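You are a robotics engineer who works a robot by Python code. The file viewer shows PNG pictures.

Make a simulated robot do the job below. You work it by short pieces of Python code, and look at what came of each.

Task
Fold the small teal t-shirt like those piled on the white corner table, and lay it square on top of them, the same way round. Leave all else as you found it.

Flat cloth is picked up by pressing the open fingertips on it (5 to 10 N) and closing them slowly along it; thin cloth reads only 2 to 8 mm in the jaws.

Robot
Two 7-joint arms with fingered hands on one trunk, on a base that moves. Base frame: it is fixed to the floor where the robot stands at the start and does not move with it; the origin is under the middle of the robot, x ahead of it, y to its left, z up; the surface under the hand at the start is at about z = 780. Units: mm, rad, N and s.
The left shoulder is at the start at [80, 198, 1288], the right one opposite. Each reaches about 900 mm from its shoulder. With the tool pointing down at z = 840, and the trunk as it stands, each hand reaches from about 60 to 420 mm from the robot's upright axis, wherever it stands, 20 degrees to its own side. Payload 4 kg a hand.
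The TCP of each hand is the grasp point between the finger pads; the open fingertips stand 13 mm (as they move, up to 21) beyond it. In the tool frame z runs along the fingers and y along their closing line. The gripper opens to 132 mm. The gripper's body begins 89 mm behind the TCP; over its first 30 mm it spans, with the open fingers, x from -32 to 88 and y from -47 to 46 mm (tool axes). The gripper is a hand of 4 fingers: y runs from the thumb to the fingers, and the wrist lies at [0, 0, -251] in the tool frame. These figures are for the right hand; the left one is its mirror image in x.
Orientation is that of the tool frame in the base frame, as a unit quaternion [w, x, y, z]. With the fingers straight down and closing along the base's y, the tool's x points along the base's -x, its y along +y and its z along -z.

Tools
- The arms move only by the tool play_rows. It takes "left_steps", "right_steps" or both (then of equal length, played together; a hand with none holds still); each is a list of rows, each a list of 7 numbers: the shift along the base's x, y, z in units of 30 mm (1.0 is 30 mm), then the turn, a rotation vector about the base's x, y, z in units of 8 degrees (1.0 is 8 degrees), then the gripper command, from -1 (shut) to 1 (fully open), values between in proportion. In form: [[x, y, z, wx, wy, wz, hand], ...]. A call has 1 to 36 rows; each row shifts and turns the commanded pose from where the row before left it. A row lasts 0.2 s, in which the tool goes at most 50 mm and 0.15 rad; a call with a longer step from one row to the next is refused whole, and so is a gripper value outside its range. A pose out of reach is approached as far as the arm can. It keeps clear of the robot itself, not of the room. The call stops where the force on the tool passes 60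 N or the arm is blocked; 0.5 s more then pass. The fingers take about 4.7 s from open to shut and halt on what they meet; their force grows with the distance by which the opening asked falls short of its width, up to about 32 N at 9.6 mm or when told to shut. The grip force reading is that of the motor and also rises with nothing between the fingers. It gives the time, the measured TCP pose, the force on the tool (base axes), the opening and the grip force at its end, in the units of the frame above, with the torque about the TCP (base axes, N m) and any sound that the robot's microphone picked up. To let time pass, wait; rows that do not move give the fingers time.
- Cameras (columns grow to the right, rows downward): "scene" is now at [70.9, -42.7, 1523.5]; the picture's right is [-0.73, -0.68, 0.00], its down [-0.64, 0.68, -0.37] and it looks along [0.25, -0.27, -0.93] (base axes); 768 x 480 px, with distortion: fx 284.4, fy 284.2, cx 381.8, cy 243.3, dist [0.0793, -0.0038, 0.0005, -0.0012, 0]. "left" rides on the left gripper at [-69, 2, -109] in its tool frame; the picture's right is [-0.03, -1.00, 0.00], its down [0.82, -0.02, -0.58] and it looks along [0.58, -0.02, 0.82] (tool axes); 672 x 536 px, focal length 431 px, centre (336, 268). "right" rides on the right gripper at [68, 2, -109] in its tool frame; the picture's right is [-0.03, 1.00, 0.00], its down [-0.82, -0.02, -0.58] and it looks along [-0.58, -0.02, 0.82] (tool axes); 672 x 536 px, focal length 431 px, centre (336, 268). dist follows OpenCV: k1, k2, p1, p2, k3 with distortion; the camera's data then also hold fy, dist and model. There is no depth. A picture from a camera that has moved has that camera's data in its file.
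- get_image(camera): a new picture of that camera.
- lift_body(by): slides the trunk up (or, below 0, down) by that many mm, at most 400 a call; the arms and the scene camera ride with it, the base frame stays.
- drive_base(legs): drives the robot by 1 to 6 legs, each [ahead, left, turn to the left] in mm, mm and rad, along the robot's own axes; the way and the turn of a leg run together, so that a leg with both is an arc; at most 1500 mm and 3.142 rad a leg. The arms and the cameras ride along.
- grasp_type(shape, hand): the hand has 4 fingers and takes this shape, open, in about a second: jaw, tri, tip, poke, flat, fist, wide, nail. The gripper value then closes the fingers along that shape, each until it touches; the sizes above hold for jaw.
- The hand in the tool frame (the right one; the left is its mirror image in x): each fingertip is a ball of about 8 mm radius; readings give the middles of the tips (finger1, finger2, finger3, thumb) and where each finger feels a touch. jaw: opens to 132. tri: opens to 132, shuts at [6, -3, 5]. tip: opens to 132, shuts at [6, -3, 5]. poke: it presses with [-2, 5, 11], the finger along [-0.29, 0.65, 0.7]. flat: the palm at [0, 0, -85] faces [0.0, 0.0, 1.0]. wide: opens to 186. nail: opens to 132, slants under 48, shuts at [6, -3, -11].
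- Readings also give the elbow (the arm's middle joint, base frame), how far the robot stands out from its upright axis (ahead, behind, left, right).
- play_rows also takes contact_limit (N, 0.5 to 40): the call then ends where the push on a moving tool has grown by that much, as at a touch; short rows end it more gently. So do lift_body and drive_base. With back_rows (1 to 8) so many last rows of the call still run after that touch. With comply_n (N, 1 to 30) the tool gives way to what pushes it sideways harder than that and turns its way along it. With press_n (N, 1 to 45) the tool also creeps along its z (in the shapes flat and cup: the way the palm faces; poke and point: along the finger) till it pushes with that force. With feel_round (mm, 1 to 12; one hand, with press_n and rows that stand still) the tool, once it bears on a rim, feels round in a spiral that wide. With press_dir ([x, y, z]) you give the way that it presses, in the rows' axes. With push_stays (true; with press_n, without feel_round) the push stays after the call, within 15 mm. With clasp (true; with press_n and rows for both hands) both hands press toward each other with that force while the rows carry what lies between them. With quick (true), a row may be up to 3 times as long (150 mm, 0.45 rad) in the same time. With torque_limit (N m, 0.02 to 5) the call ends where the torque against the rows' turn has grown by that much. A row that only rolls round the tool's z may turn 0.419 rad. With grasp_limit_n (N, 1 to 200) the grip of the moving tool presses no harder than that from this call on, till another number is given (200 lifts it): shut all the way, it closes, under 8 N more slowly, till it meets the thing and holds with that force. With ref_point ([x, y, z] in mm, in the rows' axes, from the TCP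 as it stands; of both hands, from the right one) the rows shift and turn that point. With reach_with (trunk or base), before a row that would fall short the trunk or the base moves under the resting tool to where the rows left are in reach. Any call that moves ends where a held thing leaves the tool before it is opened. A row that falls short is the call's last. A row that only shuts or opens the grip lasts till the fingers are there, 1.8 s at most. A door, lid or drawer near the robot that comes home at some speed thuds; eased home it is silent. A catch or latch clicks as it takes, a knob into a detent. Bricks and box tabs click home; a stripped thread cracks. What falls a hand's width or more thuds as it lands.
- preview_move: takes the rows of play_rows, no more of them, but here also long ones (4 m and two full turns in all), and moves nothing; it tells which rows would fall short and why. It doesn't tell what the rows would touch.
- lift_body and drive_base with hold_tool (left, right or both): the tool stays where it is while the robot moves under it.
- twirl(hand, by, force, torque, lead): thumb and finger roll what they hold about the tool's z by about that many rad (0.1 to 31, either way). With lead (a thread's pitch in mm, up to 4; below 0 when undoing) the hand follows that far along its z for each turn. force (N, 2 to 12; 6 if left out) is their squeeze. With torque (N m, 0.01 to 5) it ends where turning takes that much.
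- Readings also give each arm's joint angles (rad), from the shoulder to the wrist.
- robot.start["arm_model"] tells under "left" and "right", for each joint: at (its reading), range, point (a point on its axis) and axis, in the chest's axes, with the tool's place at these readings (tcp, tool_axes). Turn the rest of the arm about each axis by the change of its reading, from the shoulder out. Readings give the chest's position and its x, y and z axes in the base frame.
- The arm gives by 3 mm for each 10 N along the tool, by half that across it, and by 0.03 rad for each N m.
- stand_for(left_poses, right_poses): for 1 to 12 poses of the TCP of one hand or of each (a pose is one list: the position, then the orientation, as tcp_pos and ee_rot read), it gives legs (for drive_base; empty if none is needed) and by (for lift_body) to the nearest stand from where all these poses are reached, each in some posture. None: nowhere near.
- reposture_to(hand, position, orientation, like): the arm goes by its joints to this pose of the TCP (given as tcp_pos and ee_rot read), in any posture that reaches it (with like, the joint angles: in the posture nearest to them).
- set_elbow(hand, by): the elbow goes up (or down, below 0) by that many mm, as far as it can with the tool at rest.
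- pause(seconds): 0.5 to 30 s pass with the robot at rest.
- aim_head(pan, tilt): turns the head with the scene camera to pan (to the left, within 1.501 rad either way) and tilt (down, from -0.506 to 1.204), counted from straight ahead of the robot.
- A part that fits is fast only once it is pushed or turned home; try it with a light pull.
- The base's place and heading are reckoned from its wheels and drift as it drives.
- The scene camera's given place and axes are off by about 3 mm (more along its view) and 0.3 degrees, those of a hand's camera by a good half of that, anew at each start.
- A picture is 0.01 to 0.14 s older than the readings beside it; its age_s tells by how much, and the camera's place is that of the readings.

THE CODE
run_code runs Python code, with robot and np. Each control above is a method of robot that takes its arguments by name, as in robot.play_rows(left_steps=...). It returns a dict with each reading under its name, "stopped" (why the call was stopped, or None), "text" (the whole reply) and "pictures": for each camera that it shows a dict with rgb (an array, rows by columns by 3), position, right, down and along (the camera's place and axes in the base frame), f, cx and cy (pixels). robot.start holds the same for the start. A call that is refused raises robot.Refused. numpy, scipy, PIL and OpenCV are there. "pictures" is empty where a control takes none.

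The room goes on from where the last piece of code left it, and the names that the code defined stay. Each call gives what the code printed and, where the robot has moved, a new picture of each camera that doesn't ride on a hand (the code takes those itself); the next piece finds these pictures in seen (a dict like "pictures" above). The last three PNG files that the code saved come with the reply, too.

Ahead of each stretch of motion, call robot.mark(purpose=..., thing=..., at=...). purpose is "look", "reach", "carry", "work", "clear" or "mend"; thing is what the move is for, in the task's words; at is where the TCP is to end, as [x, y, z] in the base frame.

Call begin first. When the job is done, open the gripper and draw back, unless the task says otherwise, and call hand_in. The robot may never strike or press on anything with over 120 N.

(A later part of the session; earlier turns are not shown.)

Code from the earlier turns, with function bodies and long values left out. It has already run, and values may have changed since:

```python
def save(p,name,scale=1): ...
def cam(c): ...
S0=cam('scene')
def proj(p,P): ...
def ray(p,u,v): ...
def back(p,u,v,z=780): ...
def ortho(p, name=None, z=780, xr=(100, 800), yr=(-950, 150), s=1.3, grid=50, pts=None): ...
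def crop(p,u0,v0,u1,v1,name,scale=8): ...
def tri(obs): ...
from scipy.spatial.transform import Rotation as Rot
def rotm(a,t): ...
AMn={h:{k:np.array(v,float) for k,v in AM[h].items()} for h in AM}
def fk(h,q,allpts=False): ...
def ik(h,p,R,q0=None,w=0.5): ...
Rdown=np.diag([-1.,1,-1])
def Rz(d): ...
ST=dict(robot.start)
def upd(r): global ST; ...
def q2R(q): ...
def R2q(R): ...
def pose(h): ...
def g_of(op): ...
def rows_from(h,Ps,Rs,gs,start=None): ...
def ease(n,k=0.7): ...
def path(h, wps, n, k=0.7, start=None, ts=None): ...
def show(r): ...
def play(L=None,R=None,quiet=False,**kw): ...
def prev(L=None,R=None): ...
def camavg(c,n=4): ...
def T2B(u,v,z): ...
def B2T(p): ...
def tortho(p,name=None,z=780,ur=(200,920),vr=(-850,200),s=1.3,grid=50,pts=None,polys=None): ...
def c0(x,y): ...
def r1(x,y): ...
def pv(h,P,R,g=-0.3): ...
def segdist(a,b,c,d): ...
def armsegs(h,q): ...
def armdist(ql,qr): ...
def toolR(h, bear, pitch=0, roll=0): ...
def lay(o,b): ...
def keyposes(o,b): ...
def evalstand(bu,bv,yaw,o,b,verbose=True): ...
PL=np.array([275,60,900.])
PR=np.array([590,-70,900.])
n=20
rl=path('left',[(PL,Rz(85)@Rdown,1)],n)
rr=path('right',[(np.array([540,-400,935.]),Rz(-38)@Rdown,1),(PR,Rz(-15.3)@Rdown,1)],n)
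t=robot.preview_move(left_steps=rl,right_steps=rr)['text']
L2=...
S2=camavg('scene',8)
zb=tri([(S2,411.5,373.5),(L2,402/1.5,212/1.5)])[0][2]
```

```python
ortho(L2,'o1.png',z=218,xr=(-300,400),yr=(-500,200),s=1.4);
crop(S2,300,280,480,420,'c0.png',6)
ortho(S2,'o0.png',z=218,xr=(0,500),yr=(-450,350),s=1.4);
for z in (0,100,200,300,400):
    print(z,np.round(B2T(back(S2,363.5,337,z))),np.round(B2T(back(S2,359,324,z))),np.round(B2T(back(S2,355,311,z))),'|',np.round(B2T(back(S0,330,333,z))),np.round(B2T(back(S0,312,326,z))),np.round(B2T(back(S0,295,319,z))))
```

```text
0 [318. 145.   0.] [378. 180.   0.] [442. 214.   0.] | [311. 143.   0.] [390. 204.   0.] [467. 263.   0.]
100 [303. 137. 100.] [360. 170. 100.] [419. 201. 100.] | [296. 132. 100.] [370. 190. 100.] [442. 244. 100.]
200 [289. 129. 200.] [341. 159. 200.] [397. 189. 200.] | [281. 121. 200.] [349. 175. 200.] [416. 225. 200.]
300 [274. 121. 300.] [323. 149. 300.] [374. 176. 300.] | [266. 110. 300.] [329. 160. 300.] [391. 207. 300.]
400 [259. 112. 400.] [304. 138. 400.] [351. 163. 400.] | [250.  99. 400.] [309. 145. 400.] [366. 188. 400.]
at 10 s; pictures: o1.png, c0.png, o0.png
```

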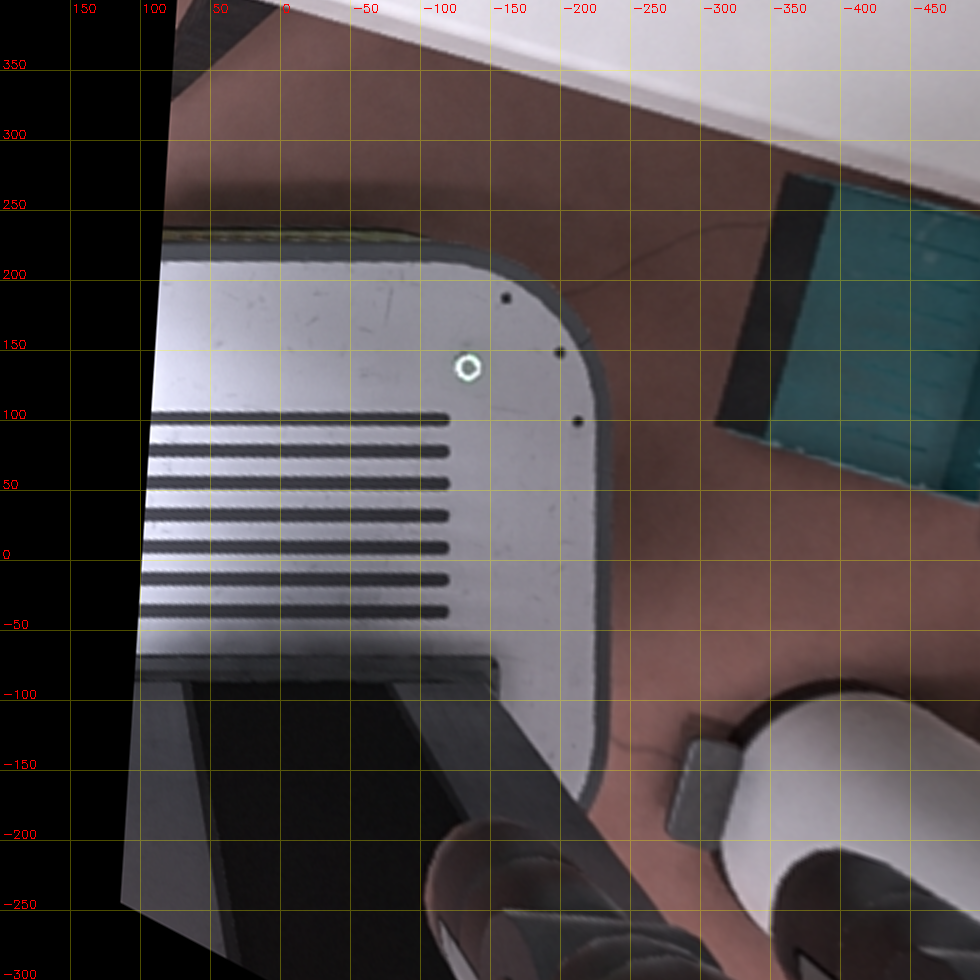

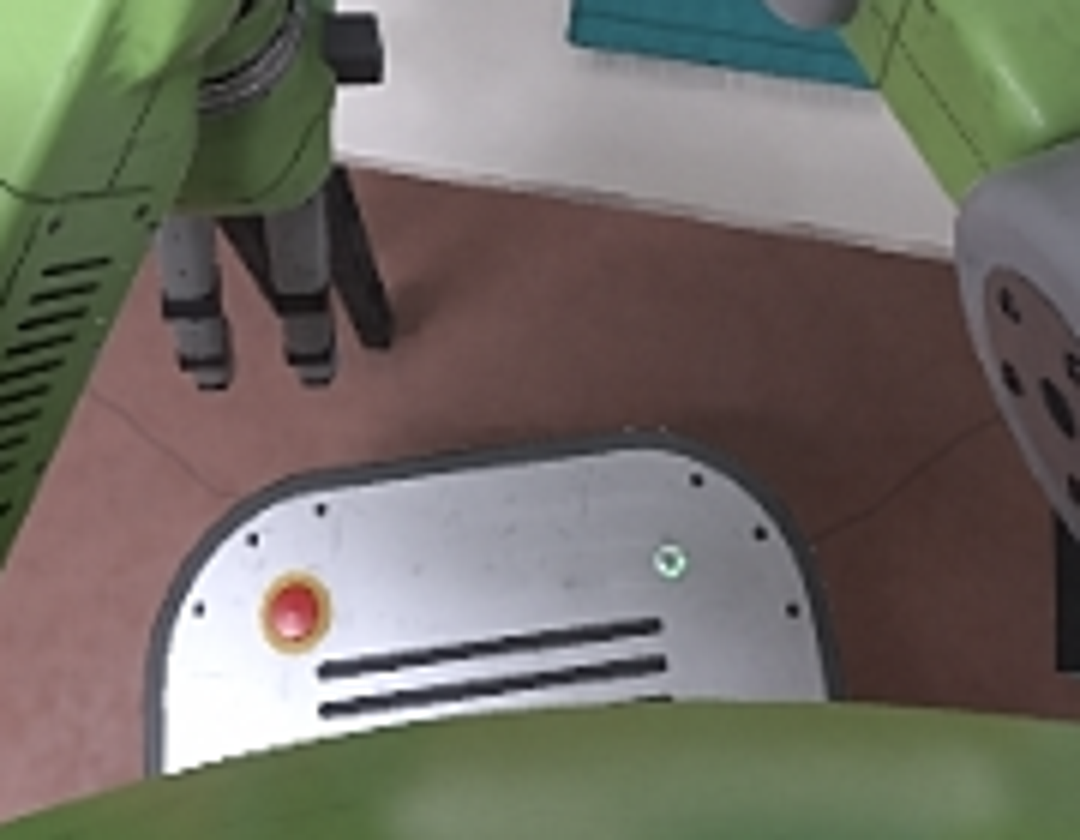

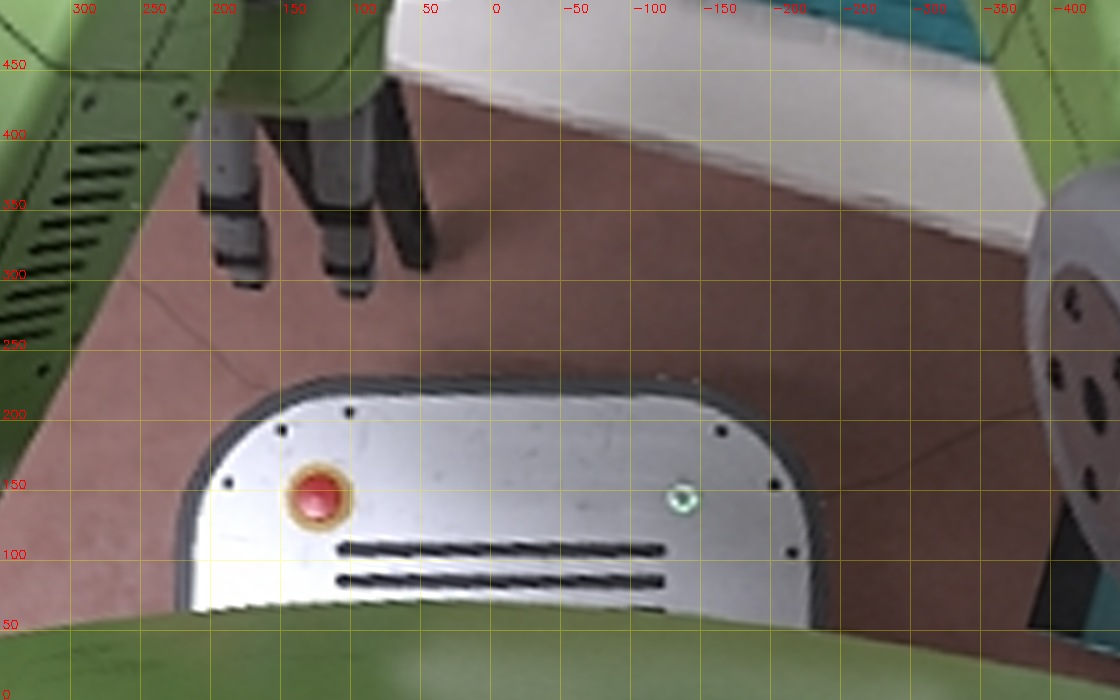

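```python
robot.mark(purpose='reach',thing='small teal t-shirt',at=[670,-232,900])
r=upd(robot.drive_base(legs=[[80,-160,0]])); show(r); print(r['robot x, y, heading'],r['chest position'])
S3=camavg('scene',6); L3=camavg('left'); R3=camavg('right')
tortho(S3,'o0.png',z=784,ur=(250,920),vr=(-850,200),s=1.3);
tortho(L3,'o1.png',z=784,ur=(230,550),vr=(-350,100),s=2.4);
tortho(R3,'o2.png',z=784,ur=(550,900),vr=(-280,180),s=2.4);
```

```text
stopped: None clock 12.3
left [354.6 -97.1 901. ] [ 0.001 -0.675  0.738  0.001] F [-0.8, 0.3, 0.3] open 131.9 gf 0.1 q [-0.62, -0.897, 1.182, 1.78, 1.826, 2.88, -0.782]
right [ 670.  -229.   899.7] [0.001 0.138 0.99  0.   ] F [-0.9, 0.1, 1.0] open 131.9 gf 0.1 q [-0.244, 0.398, 0.59, 0.946, 2.154, 2.501, 1.105]
[80.7, -154.0, -0.005] [82.6, -157.5, 1295.3]
at 12 s; pictures: scene, o0.png, o1.png, o2.png
```

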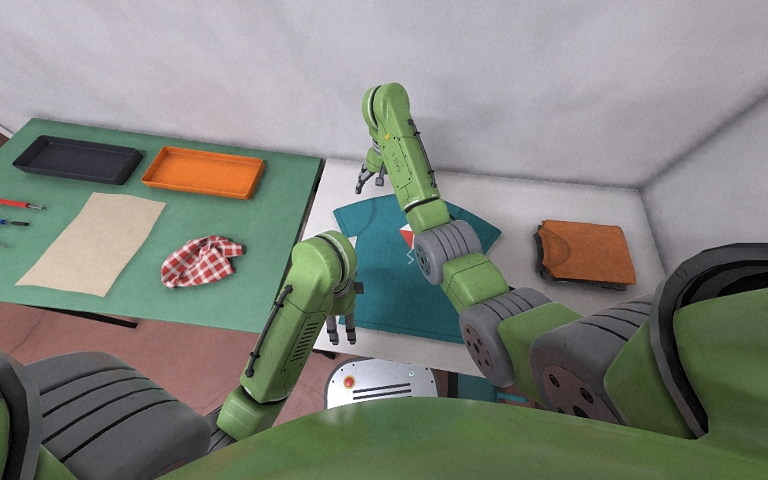

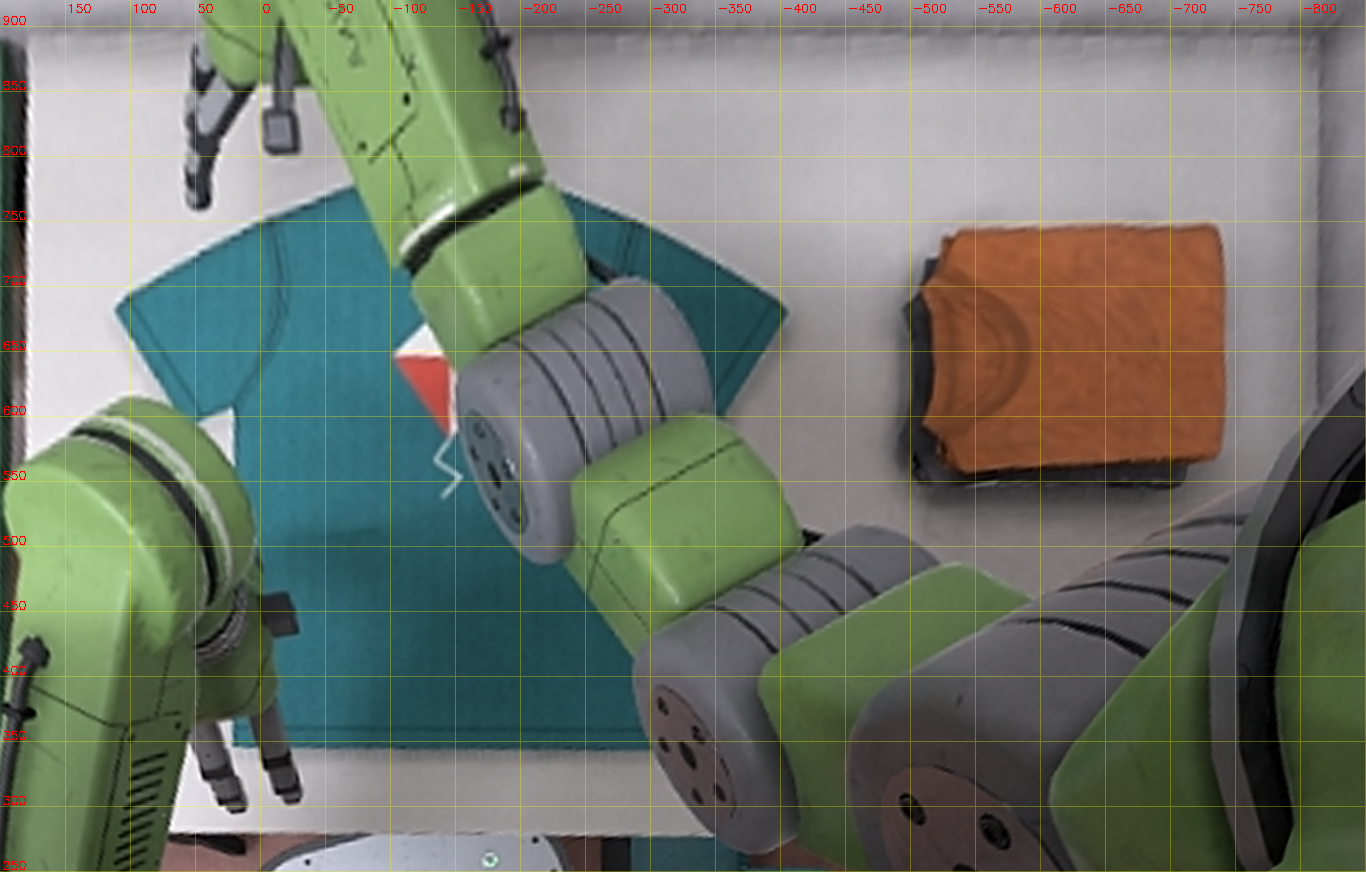

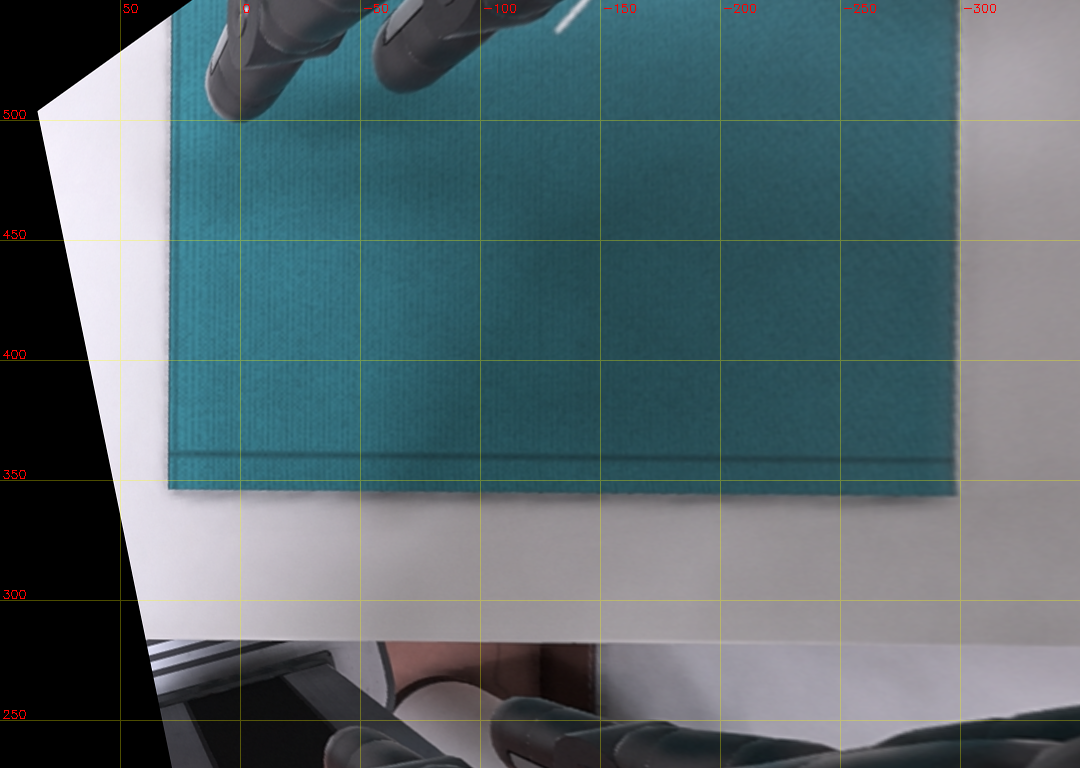

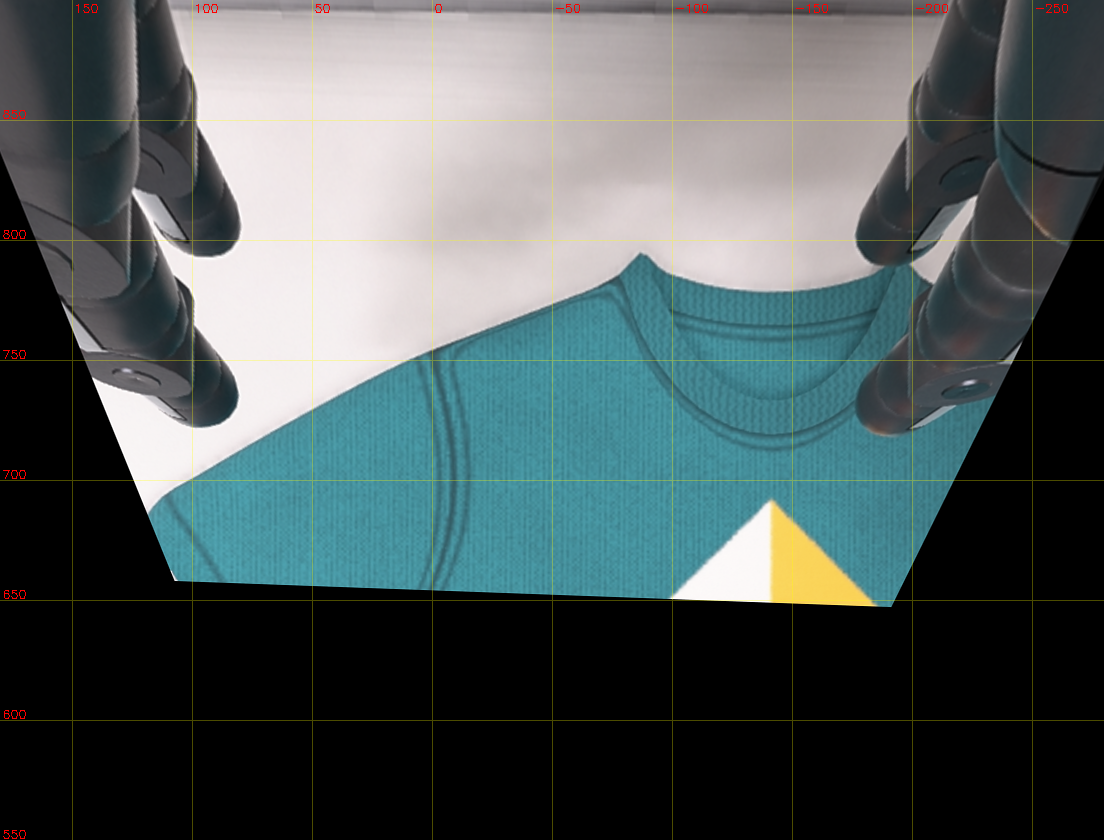

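```python
THd=-15.3
def TR(h,b,pitch=0,roll=0): return toolR(h,b+THd,pitch,roll)
gL=T2B(372,-46,818); gR=T2B(740,-53,818)
n=15
rl=path('left',[(gL,TR('left',0),g_of(56))],n,k=0.5); rr=path('right',[(gR,TR('right',0),g_of(56))],n,k=0.5)
t=robot.preview_move(left_steps=rl,right_steps=rr)['text']; print(t)
if 'fall short' not in t:
    robot.mark(purpose='reach',thing='small teal t-shirt',at=gR.tolist())
    r=play(rl,rr); print(r['text'])
    L4=camavg('left'); save(L4,'l.png',1.5)
    R4=camavg('right'); save(R4,'r.png',1.5)
```

```text
every row is in reach
left fingertips at the last pose, as now bent (base frame): [[309.0, -208.0, 813.0], [344.0, -217.0, 813.0], [383.0, -75.0, 814.0], [348.0, -65.0, 813.0]]
right fingertips at the last pose, as now bent (base frame): [[701.0, -169.0, 813.0], [736.0, -179.0, 813.0], [697.0, -321.0, 814.0], [662.0, -312.0, 813.0]]
stopped: None clock 15.8
left [ 346.3 -141.5  818.8] [ 0.001  0.991 -0.134  0.   ] F [-0.5, -0.6, 1.6] open 44.9 gf 0.1 q [-0.778, -0.572, 0.686, 1.848, 2.103, 2.567, 1.045]
right [ 699.2 -245.   818.2] [-0.001  0.134  0.991 -0.001] F [0.5, 0.0, -0.4] open 49.6 gf 0.1 q [-0.201, 0.557, 0.339, 0.789, 2.436, 2.077, 1.333]
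clock: 15.8
left_tcp_pos: [346.3, -141.5, 818.8]
left_ee_rot: [0.001, 0.991, -0.134, 0.0]
left_force: [-0.5, -0.6, 1.6]
left_wrist_torque: [0.01, 0.1, 0.2]
left_opening: 44.9
left_gripper_force: 0.1
left_shape: jaw
left_fingertips: [[-17.6, 26.1, 4.8], [18.4, 25.8, 4.4], [18.4, -25.7, 4.0], [-18.2, -30.0, 3.7]]
left_joint angles: [-0.778, -0.572, 0.686, 1.848, 2.103, 2.567, 1.045]
left_elbow: [134.0, 67.0, 988.0]
right_tcp_pos: [699.2, -245.0, 818.2]
right_ee_rot: [-0.001, 0.134, 0.991, -0.001]
right_force: [0.5, 0.0, -0.4]
right_wrist_torque: [-0.22, 0.21, 0.31]
right_opening: 49.6
right_gripper_force: 0.1
right_shape: jaw
right_fingertips: [[18.4, 30.4, 4.6], [-18.1, 31.3, 4.1], [-18.1, -30.4, 4.2], [17.8, -33.5, 5.0]]
right_joint angles: [-0.201, 0.557, 0.339, 0.789, 2.436, 2.077, 1.333]
right_elbow: [396.0, -306.0, 1072.0]
left joints allow a turn about the tool's z of: [4.363, -2.094]
right joints allow a turn about the tool's z of: [1.571, -4.538]
trunk travel left (down, up): [-705.0, 135.0]
robot x, y, heading: [80.6, -153.9, -0.005]
stands out: [680.0, 280.0, 350.0, 280.0]
chest position: [81.7, -156.0, 1291.4]
chest axes: [[1.0, -0.0014, -0.002], [0.0014, 1.0, -0.0001], [0.002, 0.0001, 1.0]]
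head pan, tilt: [-0.12, 1.098]
at 16 s; pictures: scene, l.png, r.png
```

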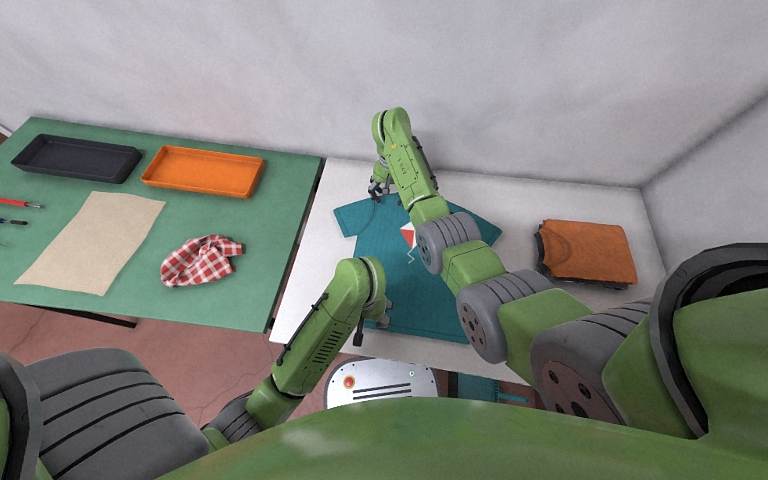

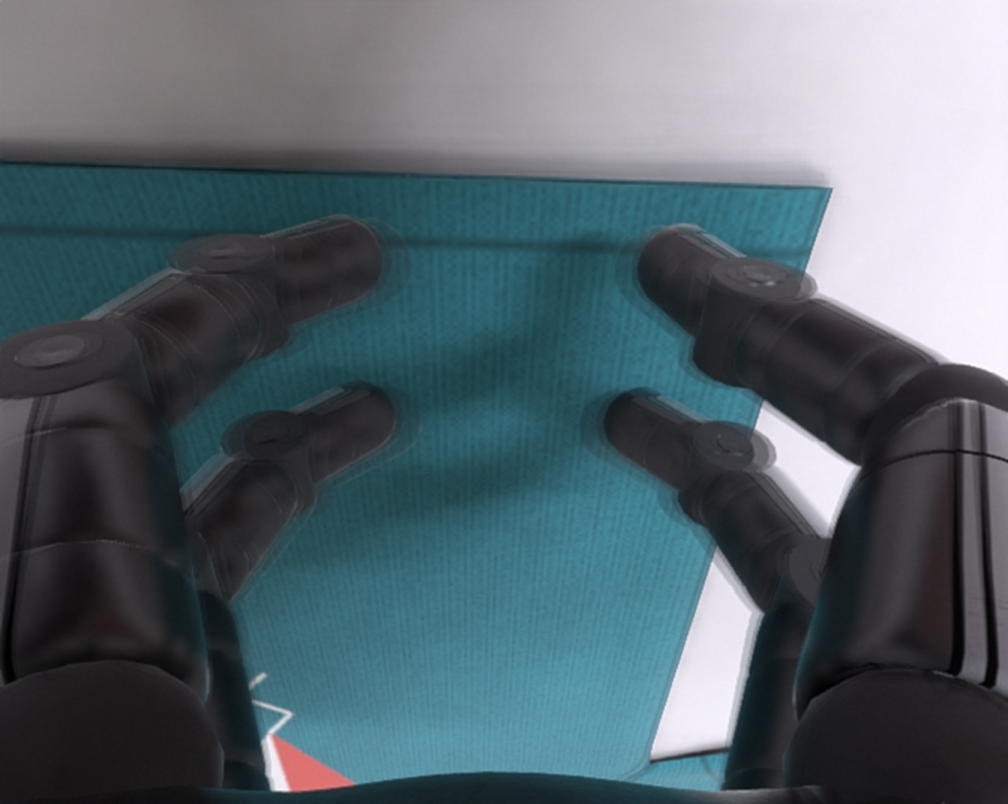

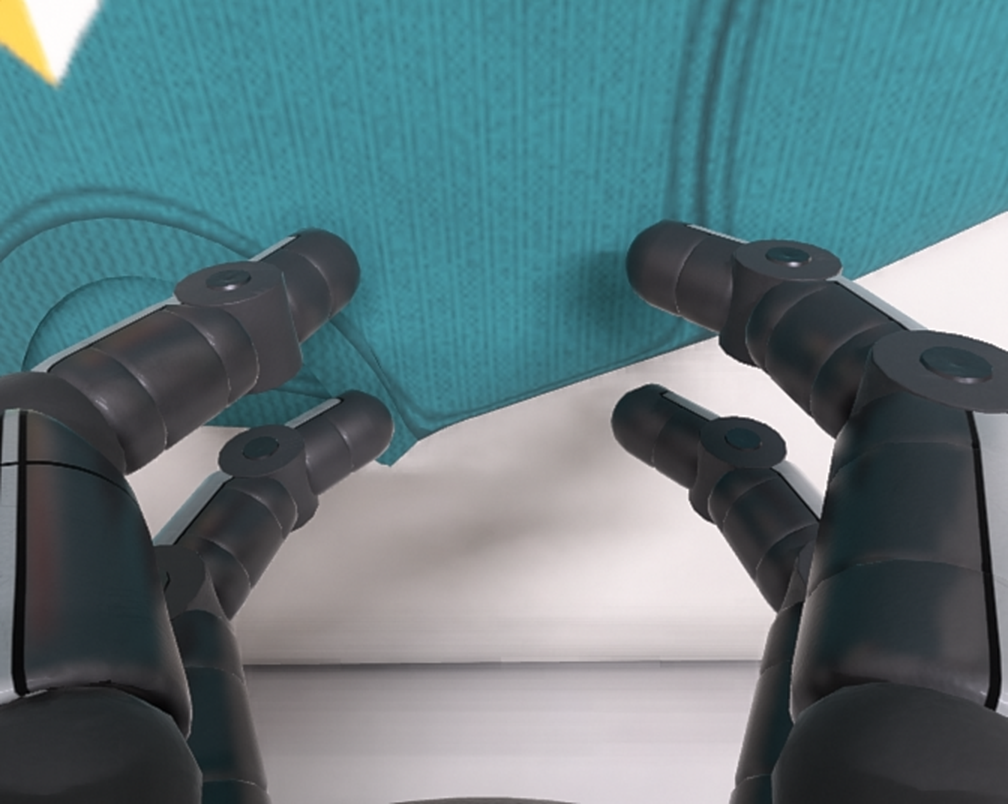

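```python
def tips(h):
    p,R=pose(h); return np.array([B2T(p+R@np.array(t)) for t in ST[h+'_fingertips']])
def still(n,g): return [[0,0,0,0,0,0,float(g)] for i in range(n)]
robot.mark(purpose='reach',thing='small teal t-shirt',at=T2B(740,-53,795).tolist())
g=g_of(56)
rows=[[0,0,-7/30,0,0,0,g],[0,0,-6/30,0,0,0,g],[0,0,-4/30,0,0,0,g]]+still(8,g)
r=play(rows,rows,press_n=7); print(r['text'])
print(np.round(tips('left'),1),np.round(tips('right'),1))
L4=cam('left'); save(L4,'l.png',1.5)
R4=cam('right'); save(R4,'r.png',1.5)
```

```text
stopped: None clock 18.6
left [ 345.4 -141.3  797.1] [ 0.001  0.991 -0.135  0.001] F [-1.1, -0.2, 1.5] open 55.8 gf 0.0 q [-0.778, -0.532, 0.586, 1.857, 2.189, 2.459, 1.127]
right [ 699.7 -245.   795.8] [0.001 0.134 0.991 0.001] F [-1.4, -0.1, 6.6] open 56.4 gf 0.0 q [-0.199, 0.585, 0.272, 0.764, 2.492, 1.977, 1.388]
clock: 18.6
left_tcp_pos: [345.4, -141.3, 797.1]
left_ee_rot: [0.001, 0.991, -0.135, 0.001]
left_force: [-1.1, -0.2, 1.5]
left_mean force: [-1.2, -0.05, 1.59]
left_wrist_torque: [-0.12, -0.06, 0.18]
left_opening: 55.8
left_gripper_force: 0.0
left_shape: jaw
left_fingertips: [[-17.9, 35.8, 5.5], [17.9, 36.2, 5.1], [18.1, -36.4, 4.7], [-18.6, -36.2, 5.6]]
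left_joint angles: [-0.778, -0.532, 0.586, 1.857, 2.189, 2.459, 1.127]
left_elbow: [131.0, 70.0, 981.0]
right_tcp_pos: [699.7, -245.0, 795.8]
right_ee_rot: [0.001, 0.134, 0.991, 0.001]
right_force: [-1.4, -0.1, 6.6]
right_mean force: [-1.49, 0.34, 4.82]
right_wrist_torque: [0.05, -0.13, 0.15]
right_opening: 56.4
right_gripper_force: 0.0
right_shape: jaw
right_fingertips: [[18.7, 35.7, 5.1], [-18.1, 35.9, 4.8], [-18.3, -35.8, 4.6], [18.2, -35.6, 4.8]]
right_joint angles: [-0.199, 0.585, 0.272, 0.764, 2.492, 1.977, 1.388]
right_elbow: [397.0, -306.0, 1069.0]
left joints allow a turn about the tool's z of: [4.363, -1.92]
right joints allow a turn about the tool's z of: [1.571, -4.538]
trunk travel left (down, up): [-705.0, 135.0]
robot x, y, heading: [80.6, -153.9, -0.005]
stands out: [680.0, 280.0, 340.0, 280.0]
chest position: [80.6, -155.8, 1291.4]
chest axes: [[1.0, -0.0014, -0.0012], [0.0014, 1.0, -0.0001], [0.0012, 0.0001, 1.0]]
head pan, tilt: [-0.12, 1.098]
[[352.4 -80.9 791.6]
 [388.2 -81.4 792.1]
 [388.7  -8.8 792.4]
 [352.   -8.9 791.4]] [[720.9 -15.9 790.7]
 [757.7 -15.8 791.1]
 [757.8 -87.5 791.2]
 [721.3 -87.2 790.9]]
at 19 s; pictures: scene, l.png, r.png
```

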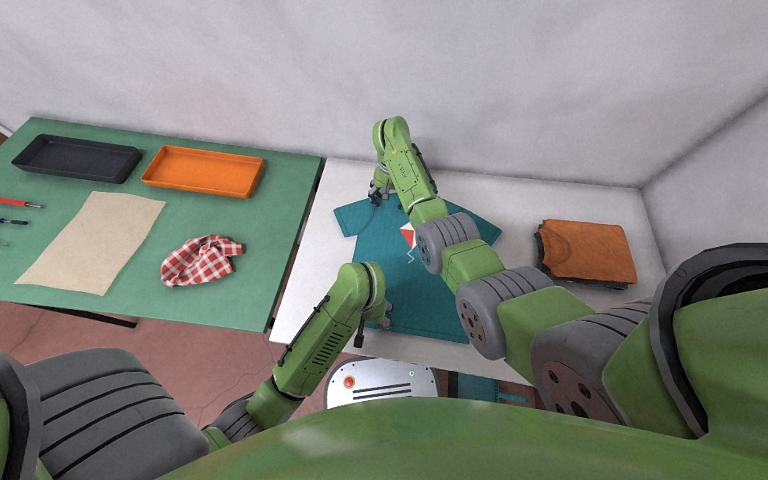

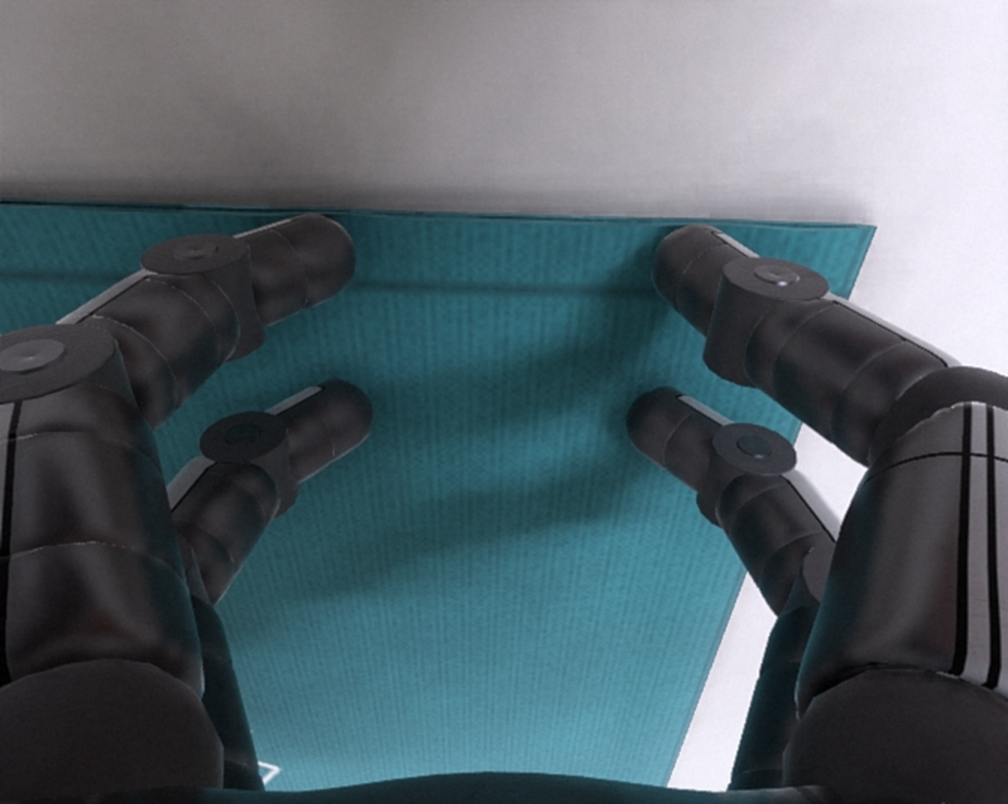

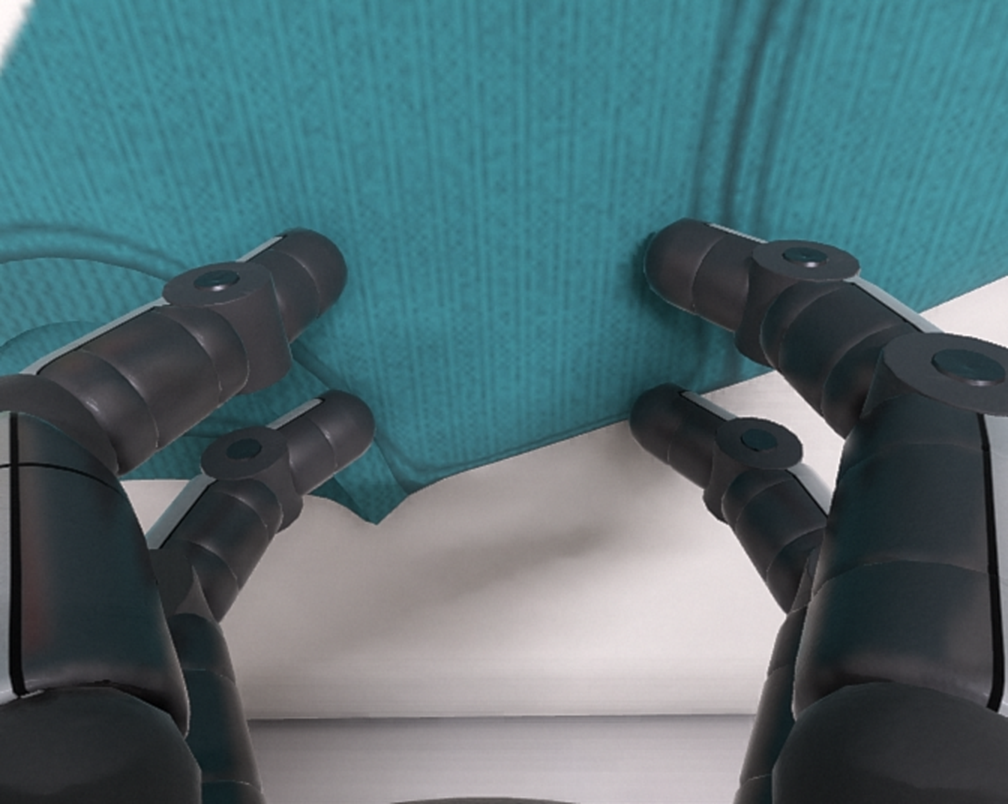

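```python
r=play(still(6,g),still(6,g),press_n=8); print([l for l in r['text'].split('\n') if 'touch' in l or 'mean' in l or 'press' in l])
print(np.round(tips('left'),1),np.round(tips('right'),1))
```

```text
stopped: None clock 19.9
left [ 345.5 -141.5  796.1] [ 0.002  0.991 -0.134  0.001] F [-0.8, -0.5, 7.7] open 55.8 gf 0.1 q [-0.777, -0.529, 0.579, 1.857, 2.196, 2.449, 1.133]
right [ 700.  -245.1  795.8] [ 0.002  0.134  0.991 -0.001] F [-0.9, -0.7, 7.7] open 56.4 gf 0.1 q [-0.201, 0.59, 0.269, 0.759, 2.492, 1.972, 1.391]
['left_mean force: [-1.32, -0.35, 6.14]', 'right_mean force: [-1.48, -0.78, 7.67]']
[[352.6 -81.1 790.7]
 [388.4 -81.6 791.2]
 [388.8  -9.  791.3]
 [352.1  -9.1 790.3]] [[722.2 -15.5 790.8]
 [758.  -15.8 791. ]
 [758.1 -87.5 791.3]
 [721.6 -87.3 791. ]]
at 20 s; pictures: scene
```

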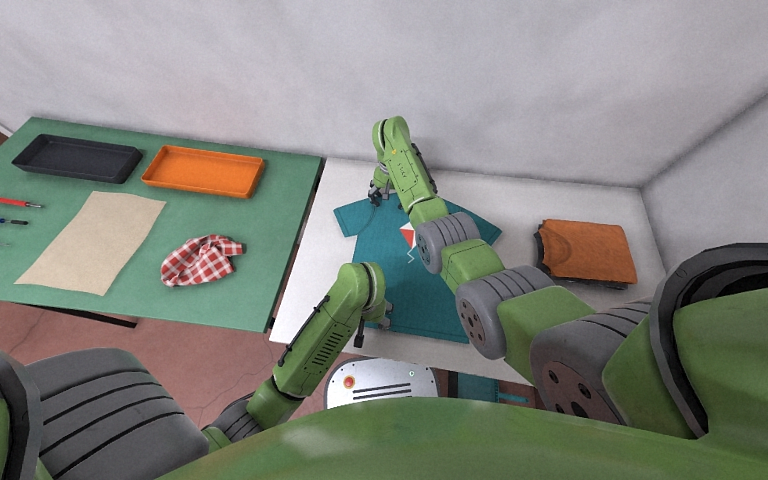

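```python
robot.mark(purpose='work',thing='small teal t-shirt',at=T2B(740,-53,796).tolist())
def closing(op0,n,extra=2): return [[0,0,0,0,0,0,g_of(o)] for o in np.linspace(op0,0,n+1)[1:]]+still(extra,-1)
rows=closing(56,12)
r=play(rows,rows,press_n=8); print([l for l in r['text'].split('\n') if 'touch' in l or 'mean' in l or 'press' in l or 'tips' in l])
L4=cam('left'); save(L4,'l.png',1.5)
R4=cam('right'); save(R4,'r.png',1.5)
```

```text
stopped: None clock 26.7
left [ 345.5 -141.8  794.5] [ 0.001  0.991 -0.135  0.002] F [0.6, 1.5, 8.4] open 9.2 gf 32.1 q [-0.777, -0.525, 0.571, 1.859, 2.203, 2.44, 1.141]
right [ 700.  -244.9  793.5] [ 0.001  0.134  0.991 -0.001] F [-3.1, -1.0, 7.8] open 11.9 gf 32.1 q [-0.201, 0.599, 0.257, 0.752, 2.498, 1.963, 1.396]
['left_mean force: [-0.01, 0.98, 7.7]', 'left_fingertips: [[-18.6, 6.1, 2.0], [17.5, 8.3, 3.0], [18.1, -7.8, 3.6], [-17.7, -7.7, 3.3]]', 'right_mean force: [-1.36, -0.5, 7.64]', 'right_fingertips: [[18.3, 7.7, 1.8], [-17.9, 9.1, 2.9], [-17.5, -7.2, 1.9], [19.4, -10.2, 3.0]]']
at 27 s; pictures: scene, l.png, r.png
```

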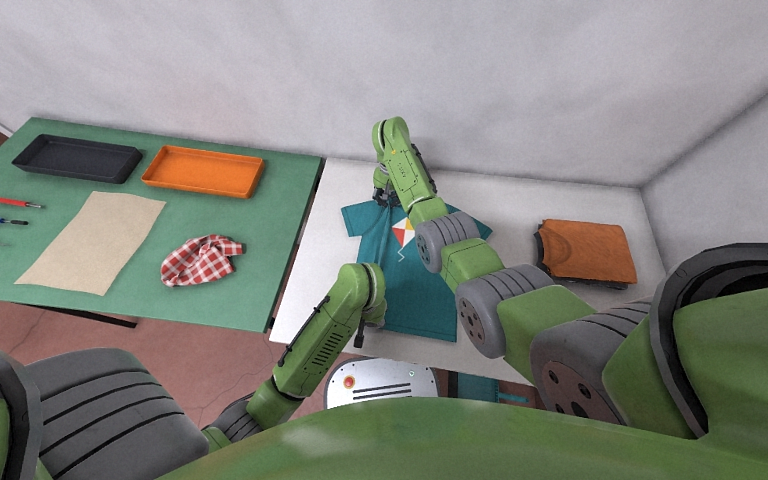

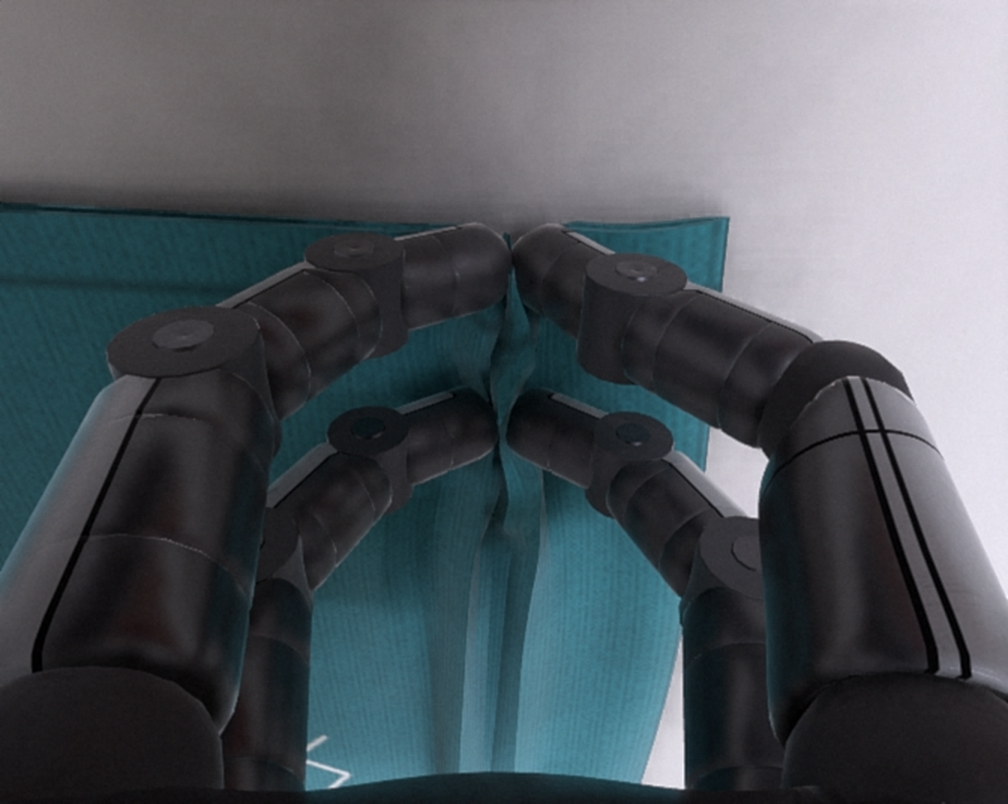

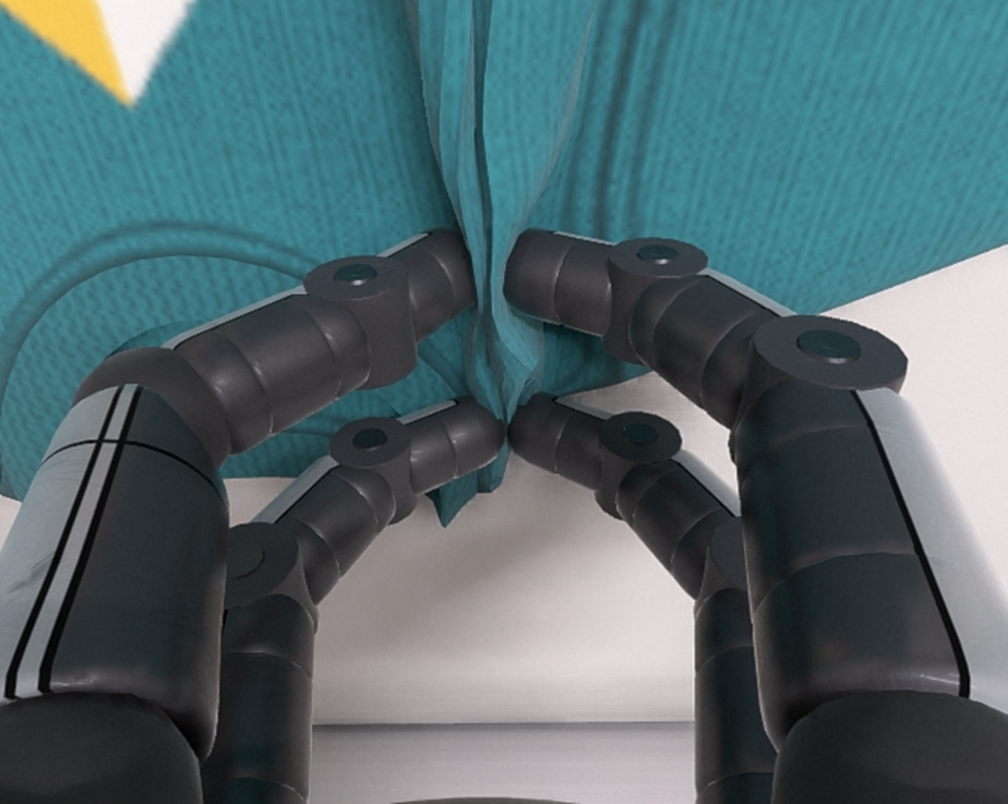

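```python
robot.mark(purpose='work',thing='small teal t-shirt',at=T2B(740,-53,855).tolist())
r=upd(robot.lift_body(by=60)); show(r); print(r['chest position'],r['trunk travel left (down, up)'])
L4=cam('left'); save(L4,'l.png',1.5)
R4=cam('right'); save(R4,'r.png',1.5)
S=camavg('scene'); crop(S,300,150,540,370,'c0.png',5)
```

```text
stopped: None clock 28.1
left [ 346.4 -141.6  851.3] [ 0.001  0.991 -0.135  0.   ] F [-0.6, 0.2, -0.6] open 9.2 gf 32.2 q [-0.778, -0.52, 0.557, 1.852, 2.22, 2.416, 1.161]
right [ 699.2 -245.   848.6] [-0.001  0.133  0.991 -0.001] F [-0.2, 0.6, 0.4] open 11.9 gf 32.0 q [-0.201, 0.592, 0.255, 0.747, 2.508, 1.941, 1.407]
[82.2, -155.9, 1354.4] [-765.0, 75.0]
at 29 s; pictures: scene, l.png, r.png, c0.png
```

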